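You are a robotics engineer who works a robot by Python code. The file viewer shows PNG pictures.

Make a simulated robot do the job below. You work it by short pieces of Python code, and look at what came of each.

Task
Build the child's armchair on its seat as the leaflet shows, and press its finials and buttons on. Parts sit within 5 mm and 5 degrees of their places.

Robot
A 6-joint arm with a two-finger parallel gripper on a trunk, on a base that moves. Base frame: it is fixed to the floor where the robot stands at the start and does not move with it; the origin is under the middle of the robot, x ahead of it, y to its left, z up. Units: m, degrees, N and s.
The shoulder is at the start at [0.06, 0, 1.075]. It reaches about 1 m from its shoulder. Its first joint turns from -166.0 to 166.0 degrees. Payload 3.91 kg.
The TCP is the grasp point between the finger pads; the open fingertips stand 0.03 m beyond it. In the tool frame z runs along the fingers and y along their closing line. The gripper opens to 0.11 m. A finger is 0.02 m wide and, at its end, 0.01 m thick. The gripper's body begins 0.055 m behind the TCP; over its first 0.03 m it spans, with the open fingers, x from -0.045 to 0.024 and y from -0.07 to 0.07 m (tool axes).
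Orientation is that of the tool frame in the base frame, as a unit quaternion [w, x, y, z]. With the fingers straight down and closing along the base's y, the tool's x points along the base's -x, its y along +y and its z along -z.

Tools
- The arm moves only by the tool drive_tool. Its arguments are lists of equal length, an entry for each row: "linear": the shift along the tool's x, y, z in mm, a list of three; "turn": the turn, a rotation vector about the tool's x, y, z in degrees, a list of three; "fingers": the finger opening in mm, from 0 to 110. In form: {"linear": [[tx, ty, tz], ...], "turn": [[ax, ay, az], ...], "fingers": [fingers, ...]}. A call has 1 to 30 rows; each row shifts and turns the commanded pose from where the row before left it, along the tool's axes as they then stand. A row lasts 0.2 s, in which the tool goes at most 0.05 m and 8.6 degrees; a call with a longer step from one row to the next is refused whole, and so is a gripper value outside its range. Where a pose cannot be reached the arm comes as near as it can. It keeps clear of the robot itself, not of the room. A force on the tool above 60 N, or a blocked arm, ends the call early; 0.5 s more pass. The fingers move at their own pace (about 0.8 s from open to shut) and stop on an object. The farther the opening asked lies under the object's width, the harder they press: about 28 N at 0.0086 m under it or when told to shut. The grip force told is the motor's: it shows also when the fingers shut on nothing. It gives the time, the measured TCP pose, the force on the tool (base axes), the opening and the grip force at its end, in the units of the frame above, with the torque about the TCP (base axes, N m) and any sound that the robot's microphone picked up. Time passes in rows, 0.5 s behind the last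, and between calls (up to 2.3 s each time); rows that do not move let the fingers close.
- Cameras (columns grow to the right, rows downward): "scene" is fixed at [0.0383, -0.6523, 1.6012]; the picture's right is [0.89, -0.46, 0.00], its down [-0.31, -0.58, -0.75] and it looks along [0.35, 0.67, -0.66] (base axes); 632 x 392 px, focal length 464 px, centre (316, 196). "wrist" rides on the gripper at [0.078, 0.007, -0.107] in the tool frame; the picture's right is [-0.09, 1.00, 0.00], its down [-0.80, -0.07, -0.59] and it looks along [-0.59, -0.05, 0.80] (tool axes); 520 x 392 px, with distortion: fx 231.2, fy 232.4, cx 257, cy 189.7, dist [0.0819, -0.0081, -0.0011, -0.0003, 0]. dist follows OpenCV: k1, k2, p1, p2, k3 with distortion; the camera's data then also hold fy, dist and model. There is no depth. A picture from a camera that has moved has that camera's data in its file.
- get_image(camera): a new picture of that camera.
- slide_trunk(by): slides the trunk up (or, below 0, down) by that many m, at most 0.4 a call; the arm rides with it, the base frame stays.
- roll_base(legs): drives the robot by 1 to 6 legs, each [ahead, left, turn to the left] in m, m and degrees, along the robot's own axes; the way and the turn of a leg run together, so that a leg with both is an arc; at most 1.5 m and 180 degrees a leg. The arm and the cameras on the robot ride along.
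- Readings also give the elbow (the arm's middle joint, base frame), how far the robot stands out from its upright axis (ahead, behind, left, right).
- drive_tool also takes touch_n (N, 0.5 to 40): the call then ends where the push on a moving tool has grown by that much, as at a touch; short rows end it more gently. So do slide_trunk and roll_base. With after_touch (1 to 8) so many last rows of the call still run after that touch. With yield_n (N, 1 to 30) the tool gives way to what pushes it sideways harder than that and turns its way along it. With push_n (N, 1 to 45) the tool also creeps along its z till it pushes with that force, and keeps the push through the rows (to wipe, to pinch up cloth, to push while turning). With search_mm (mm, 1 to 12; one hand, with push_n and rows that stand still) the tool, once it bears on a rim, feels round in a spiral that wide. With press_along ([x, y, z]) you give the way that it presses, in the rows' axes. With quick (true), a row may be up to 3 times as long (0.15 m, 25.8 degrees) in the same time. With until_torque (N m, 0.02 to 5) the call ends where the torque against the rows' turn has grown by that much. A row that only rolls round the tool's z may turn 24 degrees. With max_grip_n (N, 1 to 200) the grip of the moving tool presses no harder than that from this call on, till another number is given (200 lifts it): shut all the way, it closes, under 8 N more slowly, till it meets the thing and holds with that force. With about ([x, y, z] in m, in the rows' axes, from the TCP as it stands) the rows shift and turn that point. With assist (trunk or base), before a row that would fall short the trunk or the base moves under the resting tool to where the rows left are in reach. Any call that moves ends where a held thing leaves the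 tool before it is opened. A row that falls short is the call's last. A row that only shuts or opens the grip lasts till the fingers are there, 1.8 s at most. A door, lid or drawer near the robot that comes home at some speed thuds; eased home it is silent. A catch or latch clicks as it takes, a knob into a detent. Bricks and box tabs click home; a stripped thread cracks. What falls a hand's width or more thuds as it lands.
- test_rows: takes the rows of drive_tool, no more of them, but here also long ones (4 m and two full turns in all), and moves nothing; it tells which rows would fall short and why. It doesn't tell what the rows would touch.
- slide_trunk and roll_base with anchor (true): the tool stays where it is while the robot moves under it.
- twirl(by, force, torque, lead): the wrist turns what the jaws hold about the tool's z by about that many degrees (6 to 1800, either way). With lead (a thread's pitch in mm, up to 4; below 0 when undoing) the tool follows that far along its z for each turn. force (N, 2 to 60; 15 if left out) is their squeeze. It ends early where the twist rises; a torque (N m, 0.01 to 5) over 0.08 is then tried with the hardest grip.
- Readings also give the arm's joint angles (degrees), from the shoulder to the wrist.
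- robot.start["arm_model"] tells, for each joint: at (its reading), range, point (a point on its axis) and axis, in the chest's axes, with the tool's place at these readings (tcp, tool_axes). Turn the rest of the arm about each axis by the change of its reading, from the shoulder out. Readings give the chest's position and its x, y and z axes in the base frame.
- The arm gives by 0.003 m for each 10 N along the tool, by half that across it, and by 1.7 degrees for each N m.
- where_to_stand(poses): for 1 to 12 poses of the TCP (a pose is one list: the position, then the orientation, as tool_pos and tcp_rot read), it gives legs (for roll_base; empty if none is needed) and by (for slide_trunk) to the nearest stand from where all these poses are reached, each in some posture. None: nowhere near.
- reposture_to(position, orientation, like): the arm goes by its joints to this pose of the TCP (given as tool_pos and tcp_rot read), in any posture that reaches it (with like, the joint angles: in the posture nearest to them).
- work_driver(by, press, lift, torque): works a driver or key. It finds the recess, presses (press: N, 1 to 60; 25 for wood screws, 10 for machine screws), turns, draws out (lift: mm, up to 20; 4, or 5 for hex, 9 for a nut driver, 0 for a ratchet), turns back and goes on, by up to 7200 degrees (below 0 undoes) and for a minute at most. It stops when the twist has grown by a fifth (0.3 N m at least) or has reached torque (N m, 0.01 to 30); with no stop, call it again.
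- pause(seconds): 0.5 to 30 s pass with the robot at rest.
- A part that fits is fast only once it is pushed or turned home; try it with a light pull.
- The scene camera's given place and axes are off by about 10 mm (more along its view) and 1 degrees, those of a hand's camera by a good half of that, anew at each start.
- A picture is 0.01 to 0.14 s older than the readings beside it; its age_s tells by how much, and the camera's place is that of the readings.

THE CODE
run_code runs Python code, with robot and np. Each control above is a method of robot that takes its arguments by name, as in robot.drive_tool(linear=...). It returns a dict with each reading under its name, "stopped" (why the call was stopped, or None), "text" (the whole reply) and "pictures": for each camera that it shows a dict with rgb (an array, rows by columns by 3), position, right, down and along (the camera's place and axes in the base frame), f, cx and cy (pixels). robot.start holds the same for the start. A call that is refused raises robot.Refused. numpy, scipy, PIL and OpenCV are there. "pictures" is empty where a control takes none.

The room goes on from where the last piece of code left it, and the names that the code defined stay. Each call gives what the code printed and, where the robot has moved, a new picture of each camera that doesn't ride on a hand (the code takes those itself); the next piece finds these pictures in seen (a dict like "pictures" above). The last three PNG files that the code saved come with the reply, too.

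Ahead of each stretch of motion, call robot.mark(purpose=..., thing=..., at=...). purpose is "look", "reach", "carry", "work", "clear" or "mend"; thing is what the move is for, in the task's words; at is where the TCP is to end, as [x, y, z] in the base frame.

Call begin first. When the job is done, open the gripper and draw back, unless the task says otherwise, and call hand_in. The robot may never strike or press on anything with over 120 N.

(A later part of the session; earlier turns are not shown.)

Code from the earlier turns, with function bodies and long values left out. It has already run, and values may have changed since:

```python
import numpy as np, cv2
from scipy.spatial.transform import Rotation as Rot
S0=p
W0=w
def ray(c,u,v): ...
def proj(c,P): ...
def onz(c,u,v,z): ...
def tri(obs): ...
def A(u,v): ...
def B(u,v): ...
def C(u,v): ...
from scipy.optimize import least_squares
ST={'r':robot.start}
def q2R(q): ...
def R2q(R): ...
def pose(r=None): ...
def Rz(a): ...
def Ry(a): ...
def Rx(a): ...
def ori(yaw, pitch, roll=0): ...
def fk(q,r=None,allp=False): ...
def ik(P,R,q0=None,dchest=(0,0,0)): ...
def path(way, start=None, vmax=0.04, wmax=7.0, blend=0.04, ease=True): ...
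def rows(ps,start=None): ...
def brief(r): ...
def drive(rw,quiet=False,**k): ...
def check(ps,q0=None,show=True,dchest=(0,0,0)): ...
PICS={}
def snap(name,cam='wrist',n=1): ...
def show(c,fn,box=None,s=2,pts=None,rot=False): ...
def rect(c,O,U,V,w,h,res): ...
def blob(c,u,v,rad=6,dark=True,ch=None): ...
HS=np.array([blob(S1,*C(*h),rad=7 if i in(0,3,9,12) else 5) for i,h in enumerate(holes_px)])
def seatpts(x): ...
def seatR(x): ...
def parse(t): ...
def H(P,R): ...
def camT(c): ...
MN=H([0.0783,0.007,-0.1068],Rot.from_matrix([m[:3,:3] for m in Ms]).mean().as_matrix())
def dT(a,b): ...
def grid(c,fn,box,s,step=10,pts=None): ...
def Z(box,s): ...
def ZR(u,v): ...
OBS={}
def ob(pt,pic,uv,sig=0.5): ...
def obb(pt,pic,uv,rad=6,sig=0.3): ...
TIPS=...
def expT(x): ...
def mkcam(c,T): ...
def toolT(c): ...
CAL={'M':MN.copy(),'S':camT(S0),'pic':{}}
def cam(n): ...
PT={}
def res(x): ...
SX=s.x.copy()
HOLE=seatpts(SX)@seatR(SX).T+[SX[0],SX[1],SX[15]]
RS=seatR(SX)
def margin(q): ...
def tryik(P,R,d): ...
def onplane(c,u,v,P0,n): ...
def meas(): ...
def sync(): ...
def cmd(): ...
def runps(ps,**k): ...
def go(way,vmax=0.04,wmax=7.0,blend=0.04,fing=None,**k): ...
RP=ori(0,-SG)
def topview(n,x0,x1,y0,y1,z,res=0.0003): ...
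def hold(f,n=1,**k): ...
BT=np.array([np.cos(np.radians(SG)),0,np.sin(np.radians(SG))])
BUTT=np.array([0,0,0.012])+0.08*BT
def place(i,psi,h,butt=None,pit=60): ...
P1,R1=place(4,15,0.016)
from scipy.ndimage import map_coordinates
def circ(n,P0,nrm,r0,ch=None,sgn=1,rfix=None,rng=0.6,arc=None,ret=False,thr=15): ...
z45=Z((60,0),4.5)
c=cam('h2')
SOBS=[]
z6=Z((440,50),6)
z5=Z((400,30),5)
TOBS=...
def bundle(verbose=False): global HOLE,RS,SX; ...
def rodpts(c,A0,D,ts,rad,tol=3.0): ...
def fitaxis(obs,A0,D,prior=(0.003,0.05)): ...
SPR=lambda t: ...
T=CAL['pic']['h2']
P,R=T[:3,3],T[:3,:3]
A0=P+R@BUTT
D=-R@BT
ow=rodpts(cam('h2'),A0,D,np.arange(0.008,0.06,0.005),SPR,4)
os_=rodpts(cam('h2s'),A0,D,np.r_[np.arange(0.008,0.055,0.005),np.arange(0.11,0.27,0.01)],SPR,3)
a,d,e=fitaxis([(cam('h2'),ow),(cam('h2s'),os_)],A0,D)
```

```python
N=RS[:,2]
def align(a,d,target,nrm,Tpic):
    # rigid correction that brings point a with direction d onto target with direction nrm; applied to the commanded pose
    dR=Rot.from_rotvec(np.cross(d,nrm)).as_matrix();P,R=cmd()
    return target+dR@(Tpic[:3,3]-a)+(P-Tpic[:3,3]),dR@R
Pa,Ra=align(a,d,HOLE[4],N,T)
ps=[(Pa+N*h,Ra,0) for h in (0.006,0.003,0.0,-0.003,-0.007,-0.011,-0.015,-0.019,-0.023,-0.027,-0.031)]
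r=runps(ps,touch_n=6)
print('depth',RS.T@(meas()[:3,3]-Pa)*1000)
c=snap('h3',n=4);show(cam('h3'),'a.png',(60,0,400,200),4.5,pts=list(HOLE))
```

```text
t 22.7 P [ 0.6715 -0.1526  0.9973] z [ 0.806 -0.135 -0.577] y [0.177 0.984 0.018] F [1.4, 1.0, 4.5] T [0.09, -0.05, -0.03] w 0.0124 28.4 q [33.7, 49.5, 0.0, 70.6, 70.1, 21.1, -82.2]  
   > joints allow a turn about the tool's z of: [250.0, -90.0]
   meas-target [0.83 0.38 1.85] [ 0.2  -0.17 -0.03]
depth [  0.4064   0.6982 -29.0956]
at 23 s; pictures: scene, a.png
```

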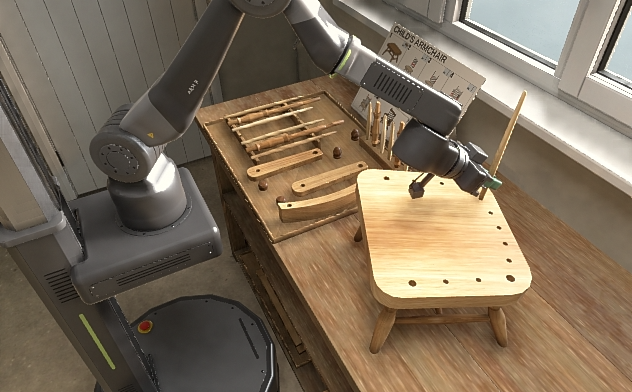

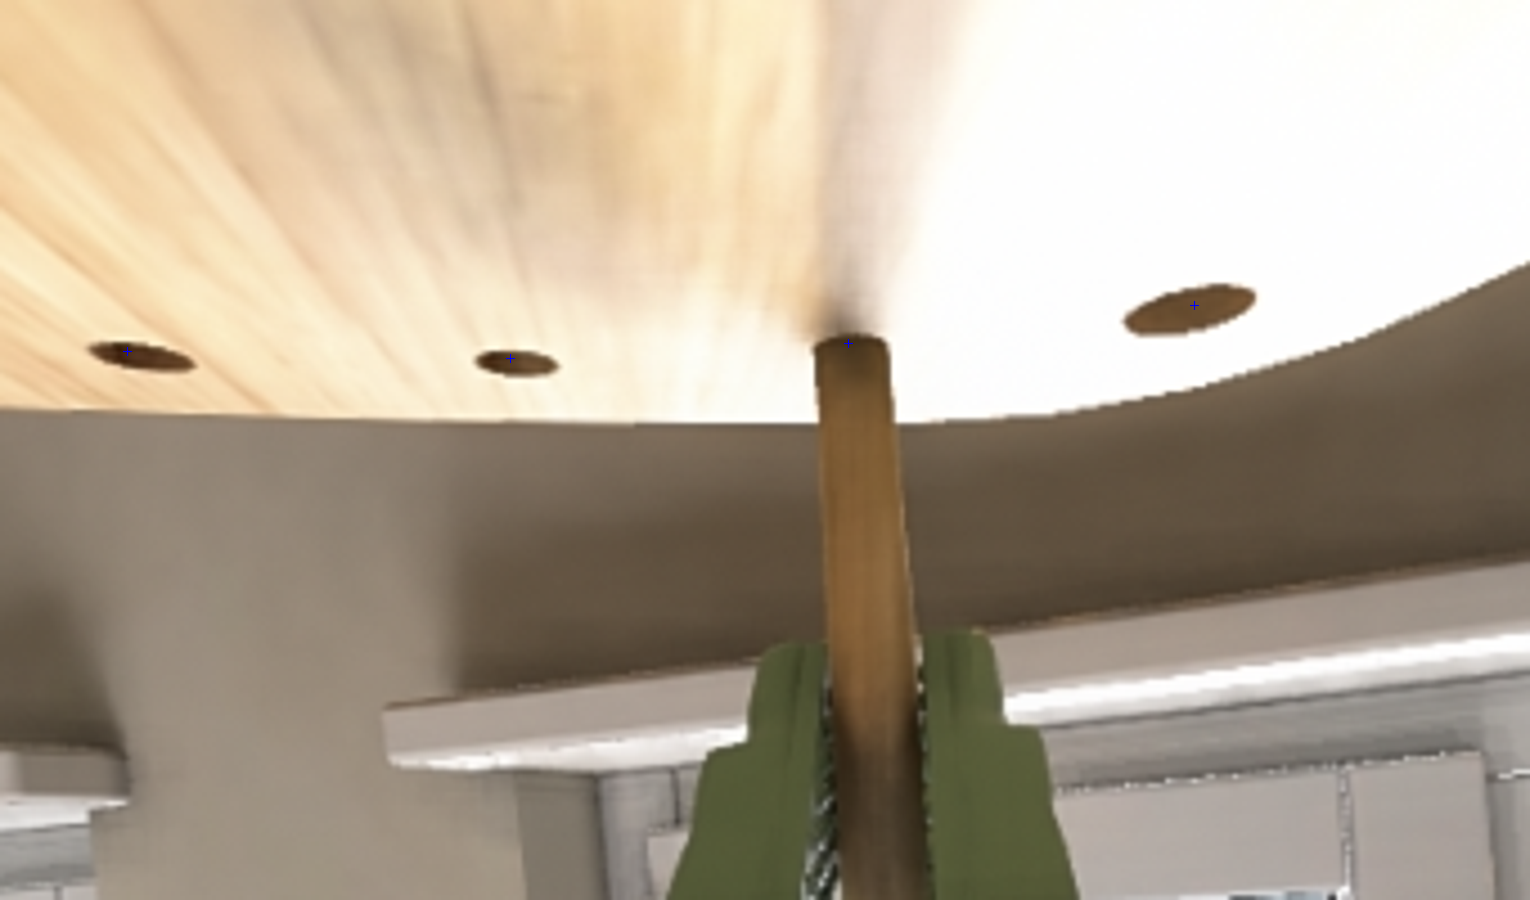

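```python
robot.mark(purpose='work',thing='back spindle',at=(Pa-N*0.031).tolist())
r=hold(0,5,push_n=20,press_along=[float(x) for x in -Ra.T@N]);T2=meas()
print('depth',RS.T@(T2[:3,3]-Pa)*1000, dT(T2,H(Pa,Ra))[1])
c=snap('h4',n=4);show(cam('h4'),'a.png',(60,0,400,200),4.5,pts=list(HOLE))
```

```text
t 23.9 P [ 0.671  -0.1509  0.9972] z [ 0.813 -0.134 -0.567] y [0.175 0.984 0.018] F [2.0, 0.6, 18.1] T [0.05, -0.17, -0.02] w 0.0123 28.7 q [34.0, 49.8, 0.0, 70.6, 72.1, 21.2, -84.3]  
   > mean force: [1.49, 0.04, 15.72]
   > joints allow a turn about the tool's z of: [250.0, -90.0]
depth [ -0.3887   0.5564 -29.7904] [ 0.04 -0.76 -0.03]
at 24 s; pictures: scene, a.png
```

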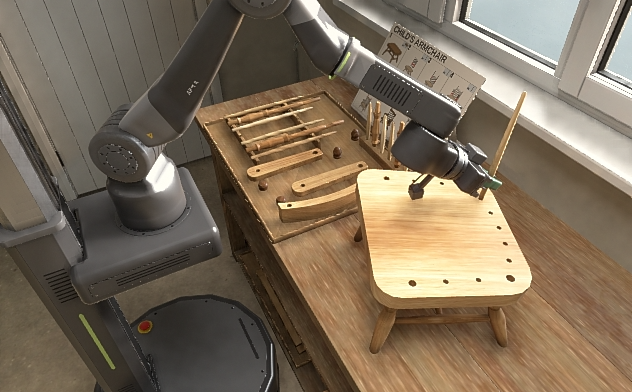

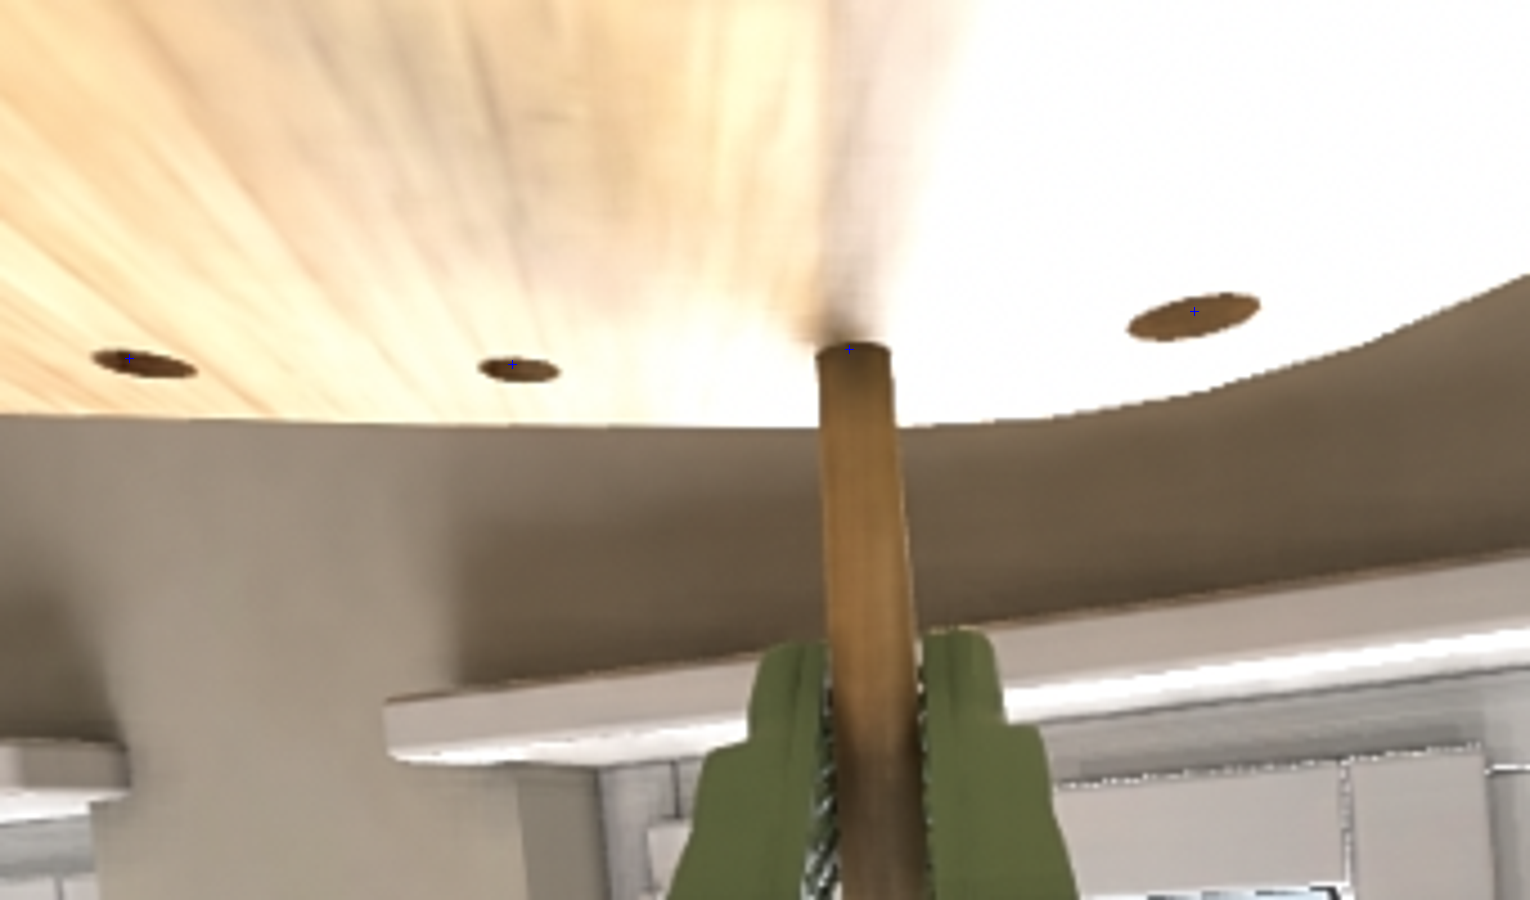

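```python
v=[float(x) for x in Ra.T@N*1.6]
r=drive(dict(linear=[v]*3+[[0,0,0]]*2,turn=[[0,0,0]]*5,fingers=[0]*5));T3=meas()
print('depth',RS.T@(T3[:3,3]-Pa)*1000, dT(T3,H(Pa,Ra))[1])
c=snap('h5',n=4)
for n in('h3','h4','h5'):
    print(n,[blob(PICS[n],*z45(*q),rad=12)[:2] for q in [(518,365)]])
```

```text
t 25.0 P [ 0.6709 -0.1511  0.9971] z [ 0.808 -0.133 -0.574] y [0.176 0.984 0.02 ] F [1.8, 0.3, 8.8] T [0.05, -0.11, 0.0] w 0.0123 28.4 q [33.9, 49.7, 0.0, 70.6, 71.0, 21.3, -83.1]  
   > mean force: [1.76, 0.44, 9.42]
   > joints allow a turn about the tool's z of: [250.0, -90.0]
depth [ -0.0238   0.5033 -29.2831] [ 0.2  -0.36 -0.06]
h3 [(np.float64(174.23039277835534), np.float64(80.27478848120631))]
h4 [(np.float64(174.8975918460753), np.float64(81.84214093333567))]
h5 [(np.float64(175.13801312349588), np.float64(82.44162814453159))]
at 25 s; pictures: scene
```

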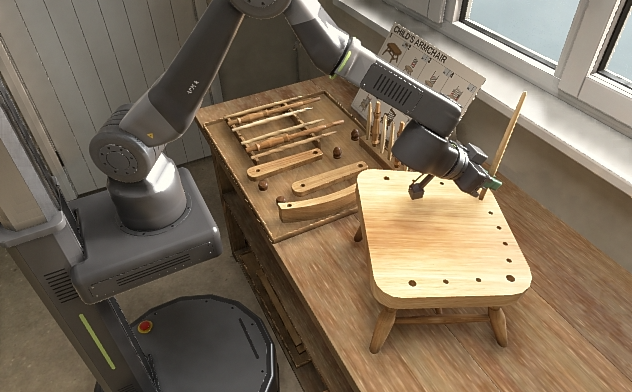

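```python
v=[float(x) for x in Ra.T@N*2.4]
r=drive(dict(linear=[v]*3+[[0,0,0]]*2,turn=[[0,0,0]]*5,fingers=[0]*5));T3=meas()
print('depth',RS.T@(T3[:3,3]-Pa)*1000, dT(T3,H(Pa,Ra))[1])
c=snap('h6',n=4)
for n in('h5','h6'):
    print(n,[blob(PICS[n],*z45(*q),rad=12)[:2] for q in [(518,365)]])
```

```text
t 26.1 P [ 0.6722 -0.1521  1.    ] z [ 0.804 -0.133 -0.58 ] y [0.175 0.984 0.017] F [-0.6, -0.1, -0.4] T [0.01, 0.01, 0.01] w 0.0123 28.1 q [33.5, 49.3, 0.0, 70.5, 68.5, 21.0, -80.5]  
   > mean force: [-0.42, -0.27, 0.01]
   > joints allow a turn about the tool's z of: [250.0, -90.0]
depth [  0.4872   0.9015 -26.554 ] [ 0.09  0.13 -0.  ]
h5 [(np.float64(175.13801312349588), np.float64(82.44162814453159))]
h6 [(np.float64(173.62584229166015), np.float64(76.16859936691007))]
at 26 s; pictures: scene
```

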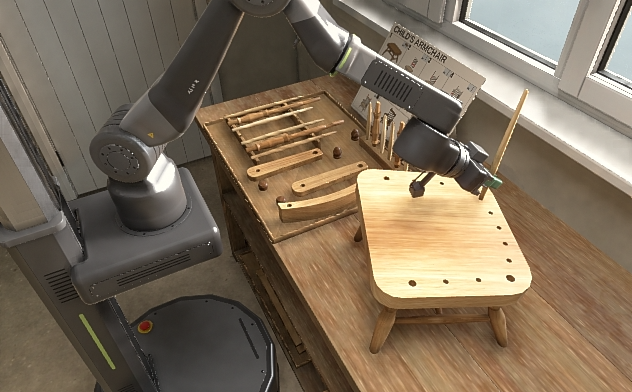

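```python
sync();P,R=cmd()
robot.mark(purpose='carry',thing='back spindle',at=(P-N*0.003).tolist())
r=runps([(P-N*h,R,0) for h in(0.0025,0.0045)])
robot.mark(purpose='clear',thing='back spindle',at=[0.62,-0.14,1.03])
r=hold(21)
def topick(y,f=21,gx=0.438,zoff=0.012):
    P,R=cmd();hd=R[:,2]-N*(R[:,2]@N);hd/=np.linalg.norm(hd)
    Pg=np.array([gx,y,0.7945])-zoff*RP[:,2]
    P1=P-hd*0.055+N*0.02
    way=[(P1,R,f),(np.array([0.55,0.10,1.06]),ori(-5,32),f),(np.array([0.50,y-0.06,0.93]),ori(0,-20),f),(Pg-0.06*RP[:,2],RP,f)]
    ps=path(way,start=cmd(),blend=0.03,vmax=0.045,wmax=7.5)
    ps+=[(Pg-h*RP[:,2],RP,f) for h in(0.04,0.022,0.008,0)]
    return ps,Pg
ps,Pg=topick(0.4771);o=check(ps);print(len(ps))
```

```text
t 26.8 P [ 0.6711 -0.1526  0.9964] z [ 0.805 -0.132 -0.579] y [0.174 0.985 0.018] F [0.4, -0.3, 1.9] T [-0.05, 0.02, -0.02] w 0.0123 28.5 q [33.6, 49.6, 0.0, 70.5, 69.4, 21.0, -81.5]  
   > joints allow a turn about the tool's z of: [250.0, -90.0]
   meas-target [ 0.11 -0.42  1.61] [ 0.07 -0.08  0.02]
t 27.3 P [ 0.6718 -0.1518  0.9947] z [ 0.804 -0.132 -0.58 ] y [0.174 0.985 0.018] F [0.2, -1.1, -0.7] T [0.0, 0.01, 0.03] w 0.0213 0.1 q [33.6, 49.7, 0.0, 70.6, 69.6, 21.0, -81.8]  
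   > mean force: [0.41, -0.42, 1.06]
   > joints allow a turn about the tool's z of: [250.0, -90.0]
[[ 35.  47.  74.  71.  22. -84.   0.]
 [ 35.  42.  80.  71.  22. -84.   0.]
 [ 31.  38.  85.  61.  19. -74.   0.]
 [ 25.  34.  90.  47.  17. -57.   0.]
 [ 19.  31.  95.  30.  15. -38.   0.]
 [ 12.  27.  99.  14.  16. -18.   0.]
 [  7.  25. 103.   2.  18.  -3.   0.]
 [  1.  24. 104.  -5.  23.   8.   0.]
 [ -5.  26. 103.  -8.  29.  15.   0.]
 [-10.  28. 101.  -7.  36.  19.   0.]
 [-15.  31.  98.  -5.  42.  21.   0.]
 [-19.  35.  94.  -2.  49.  22.   0.]
 [-23.  39.  90.   2.  55.  23.   0.]
 [-26.  44.  84.   5.  62.  24.   0.]
 [-29.  49.  79.   9.  68.  25.   0.]
 [-32.  54.  75.  12.  72.  26.   0.]
 [-34.  59.  71.  15.  74.  26.   0.]
 [-35.  62.  69.  17.  75.  26.   0.]
 [-35.  63.  71.  17.  72.  26.   0.]
 [-36.  64.  72.  18.  70.  26.   0.]
 [-36.  65.  73.  18.  68.  25.   0.]
 [-36.  65.  73.  19.  67.  25.   0.]]
22
at 27 s; pictures: scene
```

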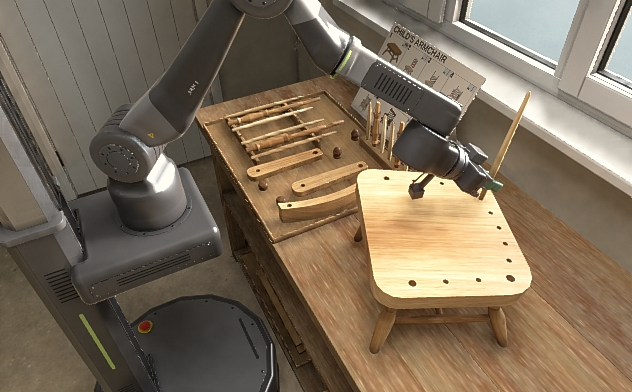

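```python
def blend_sync(w=0.6):
    m=meas();c0=ST['cmd'];ST['cmd']=H(c0[:3,3]*(1-w)+m[:3,3]*w,Rot.from_matrix([c0[:3,:3],m[:3,:3]]).mean(weights=[1-w,w]).as_matrix())
def snapc(n,k=3):
    snap(n,n=k);CAL['pic'][n]=ST['cmd'].copy();return cam(n)
def topick(y,f=21,gx=0.438,zoff=0.012,via=None):
    P,R=cmd();hd=R[:,2]-N*(R[:,2]@N);hd/=np.linalg.norm(hd)
    Pg=np.array([gx,y,0.7945])-zoff*RP[:,2]
    P1=P-hd*0.055+N*0.02
    way=[(P1,R,f),(via if via is not None else np.array([0.55,0.10,1.06]),ori(-5,32),f),(np.array([0.50,y-0.07,0.93]),ori(0,-18),f),(Pg-0.05*RP[:,2],RP,f)]
    return path(way,start=cmd(),blend=0.03,vmax=0.045,wmax=7.5),Pg
def pickrod(y,name,f=21,gx=0.438,zoff=0.012,rad=SPR,ts=np.arange(0.03,0.095,0.005),thing='back spindle',via=None):
    blend_sync();ps,Pg=topick(y,f,gx,zoff,via)
    robot.mark(purpose='reach',thing=thing,at=Pg.tolist())
    r=runps(ps);assert not r['stopped']
    blend_sync();c=snapc(name)
    o=rodpts(c,np.array([0.3582,y,0.7945]),np.array([1.,0,0]),ts,rad,4)
    ys=np.array([onz(c,u,v,0.7945)[1] for u,v in o[:,:2]]);dy=np.median(ys)-y;print('dy',(ys-y).round(4))
    assert abs(dy)<0.004
    Pg=Pg+[0,dy,0];r=go([(Pg,RP,f)],vmax=0.022,fing=f);assert not r['stopped'] and np.linalg.norm(r['ft_force'])<4
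    r=hold(0);return r
r=pickrod(0.4771,'pg2')
snapc('g2');P,R=cmd();show(cam('g2'),'a.png',(130,0,390,220),3,pts=[P+R@(BUTT-BT*t) for t in(0,.02,.04,.06,.08)])
```

```text
t 32.0 P [0.4686 0.4785 0.8471] z [-0.497 -0.002 -0.868] y [-0.002  1.    -0.001] F [0.4, 0.0, 0.0] T [0.03, 0.02, -0.01] w 0.0213 0.0 q [-34.8, 62.2, 0.0, 70.3, 17.1, 73.4, 25.8]  
   > joints allow a turn about the tool's z of: [140.0, -190.0]
   meas-target [-0.94  0.71 -1.06] [-0.02 -0.15  0.14]
dy [-0.0011 -0.0013 -0.0013 -0.0015 -0.0014 -0.0015 -0.0017 -0.0015 -0.0017 -0.0018 -0.0016 -0.0015 -0.0014]
t 33.1 P [0.4444 0.4738 0.8045] z [-0.499 -0.002 -0.867] y [-0.002  1.    -0.001] F [0.4, 0.1, -0.6] T [0.0, 0.04, 0.01] w 0.0213 0.0 q [-35.8, 65.2, 0.0, 73.6, 18.3, 67.2, 24.5]  
   > joints allow a turn about the tool's z of: [140.0, -190.0]
   meas-target [ 0.24 -1.15 -0.1 ] [-0.05 -0.1   0.17]
t 33.9 P [0.444  0.474  0.8047] z [-0.499 -0.002 -0.867] y [-0.002  1.    -0.001] F [0.2, 0.1, -0.4] T [-0.01, -0.02, -0.02] w 0.0118 27.5 q [-35.9, 65.2, 0.0, 73.6, 18.3, 67.2, 24.5]  
   > mean force: [0.02, 0.4, -0.04]
   > joints allow a turn about the tool's z of: [140.0, -190.0]
at 34 s; pictures: scene, a.png
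```

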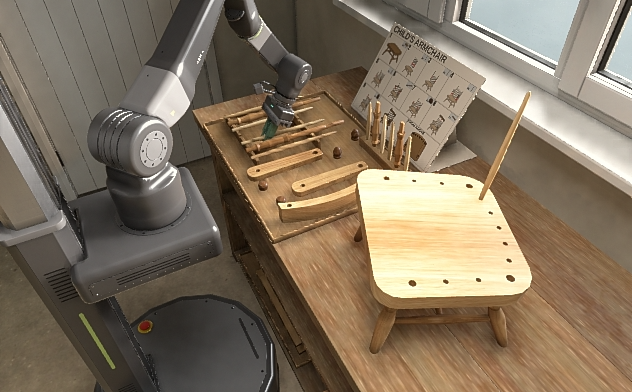

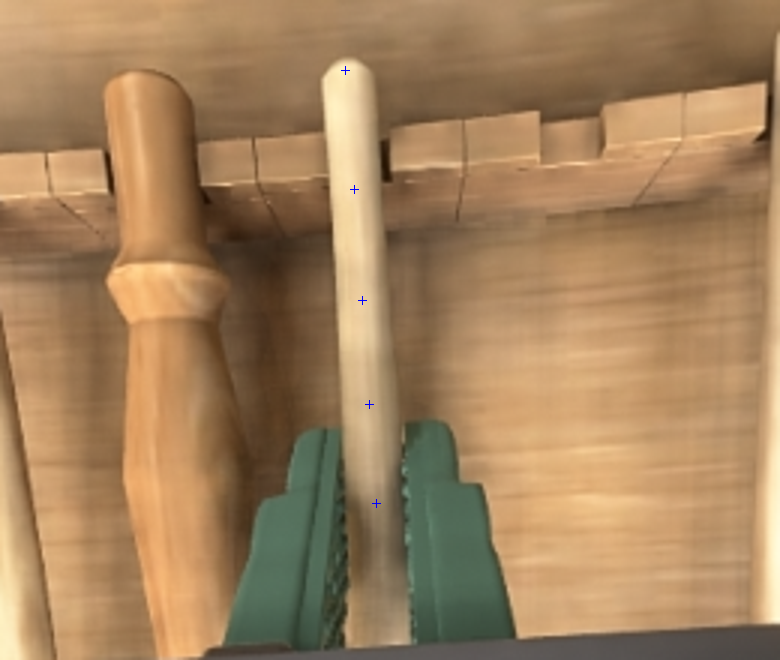

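```python
def boxpts(x,y,z,st=0.008):
    g=[np.linspace(a,b,max(2,int(np.ceil((b-a)/st))+1)) for a,b in(x,y,z)];G_=np.stack(np.meshgrid(*g,indexing='ij'),-1)
    m=np.zeros(G_.shape[:3],bool);m[[0,-1]]=1;m[:,[0,-1]]=1;m[:,:,[0,-1]]=1;return G_[m]
BODY=np.vstack([boxpts((-.045,.024),(-.07,.07),(-.085,-.055)),boxpts((-.055,.035),(-.065,.065),(-.115,-.085))])
def handpts(f):
    h=f/2000;F=[]
    for s in(-1,1):
        F+=[boxpts((-.01,.01),sorted((s*h,s*(h+.01))),(0.002,.03),.005),boxpts((-.011,.011),sorted((s*h,s*(h+.015))),(-.055,.002),.005)]
    F=np.vstack(F)
    sp=np.array([[.083,.007,-.118,.026],[.055,.007,-.125,.015],[0,0,-.125,.045],[0,0,-.16,.055],[0,0,-.205,.075]])
    return {'finger':np.c_[F,np.zeros(len(F))],'body':np.c_[BODY,np.zeros(len(BODY))],'cam':sp[:2],'wrist':sp[2:]}
OBST={}
def stand(i,h,r): OBST['h%d'%i]=(HOLE[i].copy(),HOLE[i]+(RS[:,2]+0.03*RS[:,0])*h,r)
def segd(Pn,a,b):
    d=b-a;t=np.clip((Pn-a)@d/(d@d),0,1);return np.linalg.norm(Pn-a-t[:,None]*d,axis=1)
def clear(ps,held=None,skip=(),start=None,sub=4,f=None,top=6):
    P0,R0=start or cmd();res={};prev=(P0,R0)
    for k,(P,R,ff) in enumerate(ps):
        hp=handpts(max(ff,12) if f is None else f)
        if held is not None: hp['held']=held
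        for t in np.arange(1,sub+1)/sub:
            Pp=prev[0]+(P-prev[0])*t;Rr=prev[1]@Rot.from_rotvec(Rot.from_matrix(prev[1].T@R).as_rotvec()*t).as_matrix()
            for hn,x in hp.items():
                W=x[:,:3]@Rr.T+Pp
                ds={on:(segd(W,a,b)-r_-x[:,3]).min() for on,(a,b,r_) in OBST.items() if on not in skip}
                L=(W-[SX[0],SX[1],SX[15]])@RS;dd=np.linalg.norm(np.stack([np.clip(abs(L[:,0]+.095)-.16,0,9),np.clip(abs(L[:,1])-.175,0,9),np.clip(L[:,2],0,9)],1),axis=1)
                ds['seat']=(dd-x[:,3]).min();ds['tray']=(W[:,2]-x[:,3]-0.76).min()
                for on,d in ds.items():
                    if d<res.get((hn,on),(9,))[0]: res[(hn,on)]=(d,k)
        prev=(P,R)
    o=sorted(res.items(),key=lambda kv:kv[1][0])[:top];print('clear:',', '.join('%s-%s %.0f@%d'%(a,b,d*1000,k) for (a,b),(d,k) in o));return res
def rodheld(butt,bt,L,r): 
    t=np.arange(0,L+1e-6,0.01);return np.c_[butt-bt*t[:,None],np.full(len(t),r)]
stand(4,.251,.007)
for k,y in enumerate(0.3215-0.04*np.arange(6)): OBST['blk%d'%k]=(np.array([.704,y,.79]),np.array([.704,y,.936]),.014)
def carry(i,psi,h=0.011,butt=None,via=None):
    P0,R0=cmd();P1,R1=place(i,psi,h,butt);hd=R1[:,2]-N*(R1[:,2]@N);hd/=np.linalg.norm(hd)
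    way=[(P0+[0,0,0.045],R0,0),(np.array([0.46,P0[1]-0.12,0.95]),ori(0,-5),0),(via if via is not None else np.array([0.52,0.06,1.085]),ori(-5,38),0),(P1-hd*0.045+N*0.025,R1,0),(P1,R1,0)]
    return path(way,start=cmd(),blend=0.03,vmax=0.045,wmax=7.5)
BUTT=np.array([0,0,0.012])+0.081*BT
ps=carry(5,15);o=check(ps);clear(ps,rodheld(BUTT,BT,.281,.007));
```

```text
[[-36.  63.  74.  18.  69.  25.   0.]
 [-35.  57.  78.  16.  67.  26.   0.]
 [-33.  50.  85.  12.  61.  26.   0.]
 [-31.  44.  92.   8.  55.  26.   0.]
 [-29.  38.  97.   3.  50.  27.   0.]
 [-25.  33. 101.  -1.  45.  26.   0.]
 [-21.  29. 105.  -4.  40.  25.   0.]
 [-16.  26. 108.  -7.  35.  23.   0.]
 [-10.  23. 109.  -9.  30.  20.   0.]
 [ -4.  21. 110.  -8.  26.  14.   0.]
 [  2.  19. 109.  -3.  22.   5.   0.]
 [  8.  18. 107.   6.  19.  -9.   0.]
 [ 15.  20. 102.  19.  19. -25.   0.]
 [ 21.  24.  97.  31.  20. -40.   0.]
 [ 26.  28.  92.  40.  22. -52.   0.]
 [ 31.  32.  86.  48.  24. -61.   0.]
 [ 35.  36.  81.  54.  26. -67.   0.]
 [ 38.  40.  75.  58.  28. -71.   0.]
 [ 38.  45.  69.  59.  28. -72.   0.]
 [ 37.  48.  66.  59.  27. -71.   0.]]
clear: held-seat 4@19, finger-h4 15@19, finger-tray 20@0, held-h4 28@19, held-tray 33@0, body-h4 37@19
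at 34 s; pictures: none, as the robot has not moved
```

```python
HR={0:.0072,3:.0082,9:.0082,12:.0072}
FILLED={4}
def fitpic(n,verbose=True,skip=()):
    # refine the tool pose of picture n so that the open holes of the seat fall on their model places
    T0=CAL['pic'][n];c=cam(n);ob_=[]
    for i in range(13):
        if i in FILLED or i in skip: continue
        if (HOLE[i]-c['position'])@c['along']<0.03: continue
        u,v=proj(c,HOLE[i])[0]
        if not(12<u<508 and 0<v<200): continue
        try:
            o=circ(c,HOLE[i],N,HR.get(i,.0051),rng=0.75)
        except Exception as e: continue
        good=o[2]>=24 and o[3]<0.15 and abs(o[1]/HR.get(i,.0051)-1)<0.15
        if verbose: print('  hole',i,(RS.T@(o[0]-HOLE[i])*1000).round(1),round(o[1]*1000,2),o[2],round(o[3],2),good)
        if good: ob_.append((i,proj(c,o[0])[0]))
    def f(x):
        cc=mkcam(W0,T0@expT(x)@CAL['M']);return np.r_[x[:3]/.001,x[3:]/np.radians(.15),np.ravel([(proj(cc,HOLE[i])[0]-uv)/(0.4+(0 if abs(uv[0]-257)<120 else 0.8)) for i,uv in ob_])]
    s=least_squares(f,np.zeros(6),x_scale=.001);CAL['pic'][n]=T0@expT(s.x)
    if verbose: print('  pic pose shift',*dT(CAL['pic'][n],T0),'res',s.fun[6:].round(1))
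    return ob_
def aim(n,i,butt,bt,rad=SPR,tw=np.arange(0.008,0.06,0.005),tsn=np.r_[np.arange(0.008,0.045,0.005),np.arange(0.11,0.27,0.01)],L=.281):
    blend_sync();snapc(n,4);snap(n+'s','scene',n=4);ob_=fitpic(n)
    T=CAL['pic'][n];P,R=T[:3,3],T[:3,:3];A0=P+R@butt;D=-R@bt
    ow=rodpts(cam(n),A0,D,tw,rad,6);os_=rodpts(cam(n+'s'),A0,D,tsn,rad,3)
    a,d,e=fitaxis([(cam(n),ow),(cam(n+'s'),os_)],A0,D,prior=(0.002,0.03))
    print('butt in seat frame',(RS.T@(a-HOLE[i])*1000).round(1),'lean',np.degrees(RS.T@d)[:2].round(2),'res',round(e,2),'tool',R.T@(a-P),'scene offs',os_[:,5].round(1))
    pts=[HOLE[k] for k in range(13)]+[a+d*t for t in(0,.02,.04,.15,L)]
    show(cam(n),'a.png',(90,0,430,130),3,pts=pts);u,v=proj(cam(n+'s'),a)[0].astype(int);show(cam(n+'s'),'b.png',(u-50,v-50,u+50,v+25),7,pts=pts)
    return a,d,T
robot.mark(purpose='carry',thing='back spindle',at=place(5,15,-0.03)[0].tolist())
r=runps(ps)
a,d,T=aim('i5',5,BUTT,BT)
```

```text
t 39.0 P [ 0.6633 -0.1953  1.0384] z [ 0.805 -0.123 -0.581] y [0.17  0.985 0.027] F [0.5, 0.3, -0.4] T [-0.02, 0.01, 0.02] w 0.0118 28.5 q [36.7, 47.7, 0.0, 66.4, 58.4, 26.7, -70.8]  
   > joints allow a turn about the tool's z of: [240.0, -100.0]
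   meas-target [ 1.08 -0.04  2.  ] [ 0.05 -0.08 -0.02]
  pic pose shift [0. 0. 0.] [0. 0. 0.] res []
butt in seat frame [-3.3 -0.1 12.3] lean [ 0.35 -0.25] res 0.24 tool [0.0721 0.0006 0.0492] scene offs [-1.7 -1.8 -2.  -1.5 -1.4 -1.8 -0.6 -2.5 -1.9 -0.6 -0.8 -0.9 -0.9 -1.  -0.8 -0.9 -0.7 -1.3 -1.  -1.1 -1.  -1.  -1.1 -0.1 -0.6]
at 39 s; pictures: scene, a.png, b.png
```

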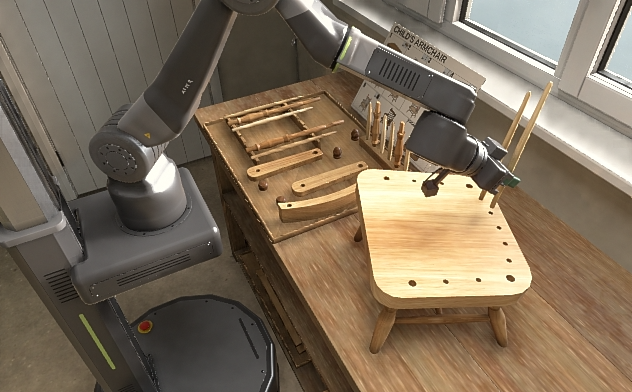

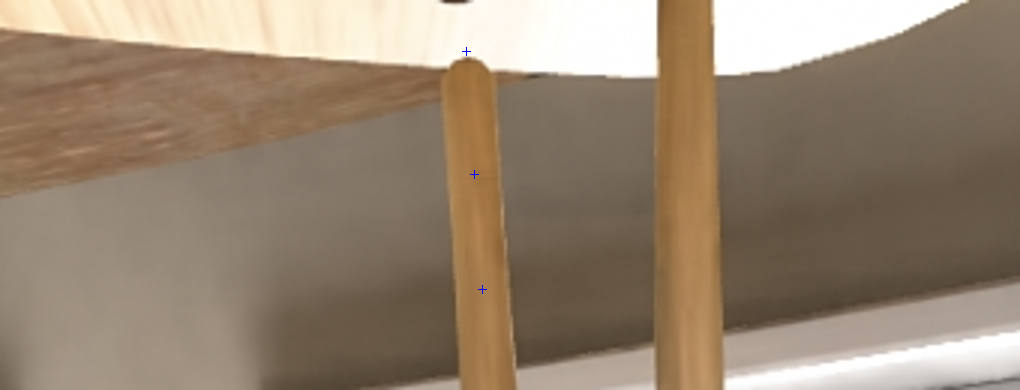

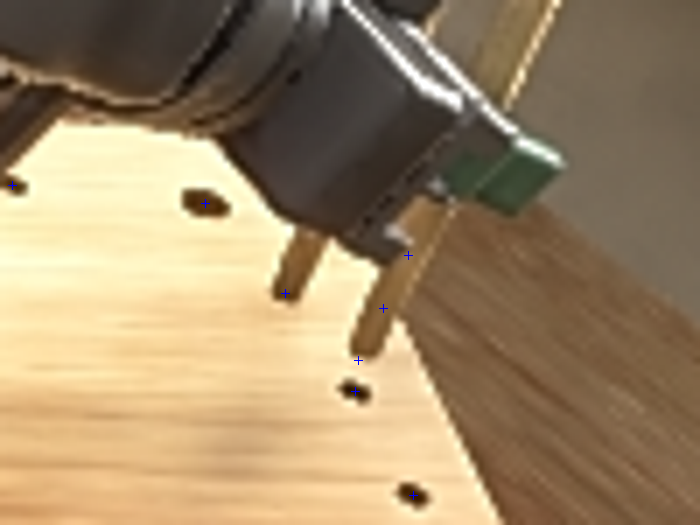

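```python
BUTT=T[:3,:3].T@(a-T[:3,3])
Pa,Ra=align(a,d,HOLE[5],N,T)
r=runps([(Pa+N*h,Ra,0) for h in(0.007,0.004)])
a,d,T=aim('i5b',5,BUTT,BT)
```

```text
t 39.9 P [ 0.665  -0.1973  1.029 ] z [ 0.805 -0.128 -0.579] y [0.17  0.985 0.018] F [0.0, -0.4, 0.8] T [0.0, 0.0, 0.02] w 0.0118 28.0 q [36.8, 48.7, 0.0, 66.2, 60.2, 26.0, -73.2]  
   > joints allow a turn about the tool's z of: [240.0, -100.0]
   meas-target [ 0.24 -1.69 -0.17] [-0.2   0.1   0.01]
  hole 5 [ 1.1  0.4 -0. ] 4.85 60 0.06 True
  hole 6 [ 1.   0.8 -0. ] 4.89 40 0.06 True
  pic pose shift [-1.29 -0.05  0.23] [-0.    0.05 -0.01] res [ 0.9 -0.1 -0.9  0.1]
butt in seat frame [ 1.3 -1.6  4.1] lean [-0.08  0.5 ] res 0.21 tool [0.0711 0.0002 0.0508] scene offs [ 0.2  0.3  0.3  0.3  0.9  0.9  1.6 -0.7  1.1  1.4  1.6  1.6  1.2  1.3  1.2  1.3  1.3  1.5  0.9  1.2  1.1  1.1  1.1  1.   2. ]
at 40 s; pictures: scene, a.png, b.png
```

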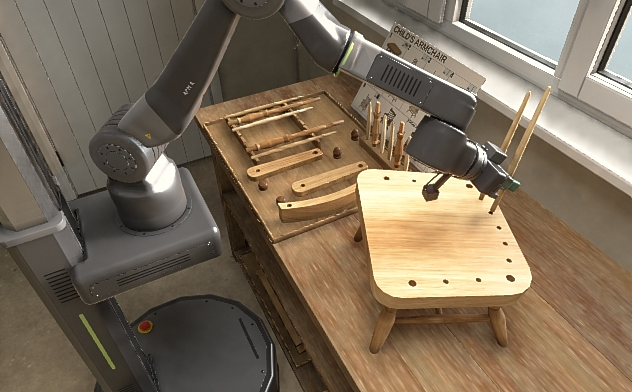

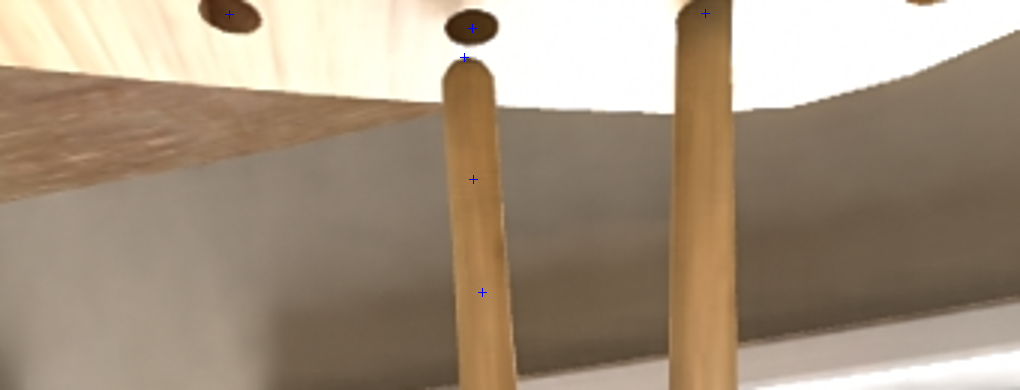

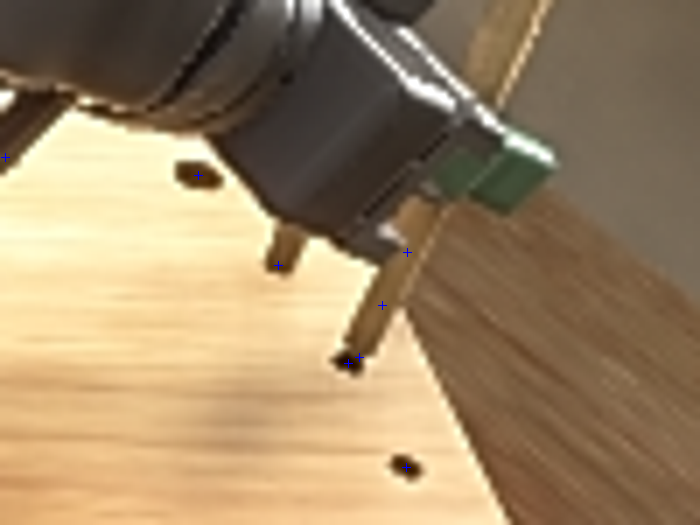

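```python
ow=rodpts(cam('i5b'),a,d,np.arange(0.004,0.06,0.004),SPR,4);print(ow)
os_=rodpts(cam('i5bs'),a,d,np.r_[np.arange(0.006,0.045,0.004),np.arange(0.11,0.27,0.02)],SPR,3);print(os_)
```

```text
[[245.5324  27.1016   0.004    0.0097 148.8172  -0.4703]
 [246.3161  35.2931   0.008    0.0095  32.6137  -0.6504]
 [246.5789  43.3983   0.012    0.0089  20.2362  -0.3175]
 [246.5152  51.4071   0.016    0.0095  16.0903   0.334 ]
 [247.1477  59.2483   0.02     0.0096  18.8513   0.2787]
 [247.827   66.9742   0.024    0.0097  21.8328   0.1681]
 [248.5958  74.5858   0.028    0.0102  34.8065  -0.0402]
 [248.9541  82.1241   0.032    0.0099  36.7045   0.1556]
 [249.9782  89.514    0.036    0.0109  33.8524  -0.3238]
 [250.4695  96.8479   0.04     0.0107  59.2032  -0.2759]
 [250.6247 104.1153   0.044    0.0108  61.27     0.1022]
 [251.2887 111.2581   0.048    0.011   58.0104  -0.0363]
 [251.9926 118.3148   0.052    0.0114  63.053   -0.2211]
 [252.3068 125.3207   0.056    0.0117  48.1925  -0.0209]]
[[492.2667 209.0758   0.006    0.0092 179.2009  -0.6389]
 [492.9535 207.6132   0.01     0.0092 165.8241  -0.6207]
 [493.6536 206.1466   0.014    0.0094 159.2074  -0.592 ]
 [494.3928 204.6877   0.018    0.0093 154.48    -0.5246]
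 [495.0587 203.1852   0.022    0.0089 111.4763  -0.5419]
 [496.239  201.9068   0.026    0.0106  69.9876   0.0018]
 [496.9295 200.3948   0.03     0.0104  65.1243   0.0029]
 [498.055  199.0705   0.034    0.0085  32.2825   0.4777]
 [498.9214 197.6176   0.038    0.0082  32.8331   0.6633]
 [497.5298 195.1246   0.042    0.0124  49.6691  -1.637 ]
 [511.59   168.2095   0.11     0.0136  58.3663  -0.008 ]
 [516.0341 159.7686   0.13     0.0115  46.2777   0.5344]
 [519.625  150.6106   0.15     0.0127 102.543    0.003 ]
 [523.8671 141.4057   0.17     0.0122 119.2791   0.0447]
 [528.2378 131.8989   0.19     0.0116 127.7946   0.0782]
 [532.3346 121.8892   0.21     0.0092  67.8168  -0.3461]
 [537.1473 111.8085   0.23     0.0089 106.7357  -0.1485]
 [541.7455 101.2126   0.25     0.0078  65.4132  -0.3598]
 [547.5476  90.7263   0.27     0.0075  49.8501   0.5698]]
at 40 s; pictures: none, as the robot has not moved
```

```python
def fitaxis(obs,A0,D,prior=(0.003,0.05)):
    e1=np.cross(D,[0,1,0]);e1/=np.linalg.norm(e1);e2=np.cross(D,e1);rs=[ray(c,o[0],o[1]) for c,oo in obs for o in oo]
    sg=np.array([np.clip(25/o[4],0.15,1.5)*np.linalg.norm(A0-c['position'])/c['f'] for c,oo in obs for o in oo])
    O=np.array([x[0] for x in rs]);Dd=np.array([x[1] for x in rs])
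    def un(x):
        d=D+x[2]*e1+x[3]*e2;return A0+x[0]*e1+x[1]*e2,d/np.linalg.norm(d)
    def f(x):
        a,d=un(x);nn=np.cross(Dd,d);nn/=np.linalg.norm(nn,axis=1)[:,None];return np.r_[((O-a)*nn).sum(1)/sg,x[:2]/prior[0],x[2:]/prior[1]]
    s=least_squares(f,np.zeros(4),loss='cauchy',f_scale=1.5,x_scale=0.001);return (*un(s.x),np.median(abs(s.fun)))
a,d,e=fitaxis([(cam('i5b'),ow),(cam('i5bs'),os_)],a,d);print((RS.T@(a-HOLE[5])*1000).round(1),np.degrees(RS.T@d)[:2],e,T[:3,:3].T@(a-T[:3,3]))
def insert(i,a,d,T,depth=0.030,touch=7):
    Pa,Ra=align(a,d,HOLE[i],N,T);h0=(a-HOLE[i])@N
    hs=[min(h0,0.003)]+list(np.arange(-0.001,-depth-0.0035,-0.004))
    r=runps([(Pa+N*h,Ra,0) for h in hs],touch_n=touch)
    dd=RS.T@(meas()[:3,3]-Pa)*1000;print('depth',dd.round(1));return r,dd[2]
r,dep=insert(5,a,d,T)
```

```text
[-0.1 -1.6  4.1] [0.1568 0.2677] 0.39536821119143256 [0.0717 0.0005 0.0497]
t 42.6 P [ 0.6618 -0.1944  0.9971] z [ 0.81  -0.127 -0.573] y [0.172 0.985 0.024] F [0.7, -1.0, 1.1] T [-0.01, -0.01, -0.01] w 0.0118 27.7 q [37.6, 51.2, 0.0, 67.1, 67.3, 25.3, -81.0] STOP stopped in row 10: the force on the tool changed by as much as was asked; the commanded pose now lies on the row's line, as far along as the tool got
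   > joints allow a turn about the tool's z of: [250.0, -90.0]
   > stopped in row 10: the force on the tool changed by as much as was asked; the commanded pose now lies on the row's line, as far along as the tool got
   meas-target [ 0.8  -0.49  4.73] [ 0.09 -0.02 -0.05]
depth [  0.4  -0.1 -28.2]
at 43 s; pictures: scene
```

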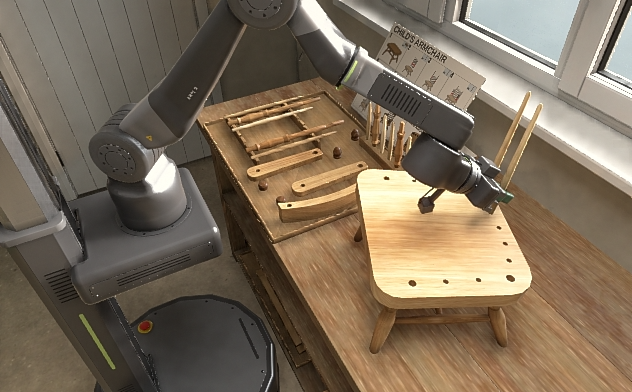

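```python
def release(thing,f=21):
    P,R=cmd();robot.mark(purpose='clear',thing=thing,at=(P-R[:,2]*0.055).tolist());return hold(f)
release('back spindle');FILLED.add(5);stand(5,.252,.007)
r=pickrod(0.5571,'pg3',gx=0.434)
snapc('g3');BUTT=np.array([0.0717,0.0005,0.0497])-0.004*BT
P,R=cmd();show(cam('g3'),'c.png',(130,0,390,220),3,pts=[P+R@(BUTT-BT*t) for t in(0,.02,.04,.06,.08)])
ps=carry(6,12,h=0.007);res=clear(ps,rodheld(BUTT,BT,.281,.007));print(check(ps,show=False)[:,4].min())
assert min(v[0] for k,v in res.items() if k!=('held','seat'))>0.008
robot.mark(purpose='carry',thing='back spindle',at=place(6,12,-0.029)[0].tolist())
r=runps(ps)
a,d,T=aim('i6',6,BUTT,BT)
```

```text
t 43.4 P [ 0.6603 -0.1932  0.995 ] z [ 0.808 -0.125 -0.575] y [0.171 0.985 0.026] F [-0.5, -0.4, -0.1] T [0.03, -0.02, 0.01] w 0.0211 0.0 q [37.6, 51.2, 0.0, 67.2, 67.3, 25.4, -81.0]  
   > mean force: [0.17, 0.1, 0.38]
   > joints allow a turn about the tool's z of: [250.0, -90.0]
t 48.8 P [0.4651 0.5577 0.8442] z [-0.502 -0.001 -0.865] y [ 0.001  1.    -0.002] F [-0.2, -0.1, 0.0] T [0.0, 0.0, 0.01] w 0.0211 0.1 q [-40.8, 65.9, 0.0, 61.1, 19.6, 77.5, 32.3]  
   > joints allow a turn about the tool's z of: [140.0, -200.0]
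   meas-target [ 0.37  0.41 -4.33] [-0.11  0.17 -0.02]
dy [-0.0008 -0.001  -0.0012 -0.0013 -0.0014 -0.0014 -0.0014 -0.0014 -0.0014 -0.0011 -0.0012 -0.0012 -0.0012]
t 50.0 P [0.4402 0.5566 0.8039] z [-0.502 -0.001 -0.865] y [ 0.001  1.    -0.002] F [-0.9, 0.5, -0.8] T [-0.04, 0.03, 0.02] w 0.0211 0.0 q [-42.3, 68.1, 0.0, 64.6, 20.8, 71.7, 31.3]  
   > joints allow a turn about the tool's z of: [140.0, -200.0]
   meas-target [-0.5   0.57 -0.54] [-0.16  0.22 -0.04]
t 50.8 P [0.4405 0.5565 0.804 ] z [-0.502 -0.003 -0.865] y [ 0.001  1.    -0.004] F [0.5, -0.9, 0.0] T [-0.02, -0.03, 0.01] w 0.0119 28.2 q [-42.3, 68.2, 0.0, 64.5, 20.7, 71.8, 31.4]  
   > mean force: [-0.18, 0.07, 0.17]
   > joints allow a turn about the tool's z of: [140.0, -200.0]
clear: held-seat 0@22, finger-h5 15@22, finger-tray 19@0, held-h5 28@22, held-tray 36@0, body-h5 36@22
18.67923634845042
t 56.6 P [ 0.6486 -0.2347  1.0287] z [ 0.796 -0.172 -0.58 ] y [0.224 0.975 0.017] F [-0.2, -0.2, 0.0] T [0.0, 0.0, 0.01] w 0.0119 27.8 q [39.8, 49.6, 0.0, 64.4, 58.1, 26.4, -71.0]  
   > joints allow a turn about the tool's z of: [240.0, -100.0]
   meas-target [-0.36 -0.36  1.44] [-0.32 -0.1  -0.1 ]
  hole 6 [0.3 0.2 0. ] 4.85 60 0.07 True
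  hole 7 [ 0.   0.8 -0. ] 4.92 33 0.04 True
  pic pose shift [-0.93 -0.08  0.51] [-0.02  0.04  0.01] res [ 0.8 -0.2 -0.8  0.4]
butt in seat frame [ 1.4 -0.8  8.3] lean [-0.31 -0.12] res 0.34 tool [0.0671 0.0003 0.0497] scene offs [0.9 0.7 1.2 1.1 0.4 1.3 1.2 1.  1.7 1.4 1.4 1.2 1.3 1.2 1.1 1.1 1.2 1.  1.5 0.6 0.5 0.3 0.5 1.8 1.3]
at 57 s; pictures: scene, c.png, a.png, b.png
```

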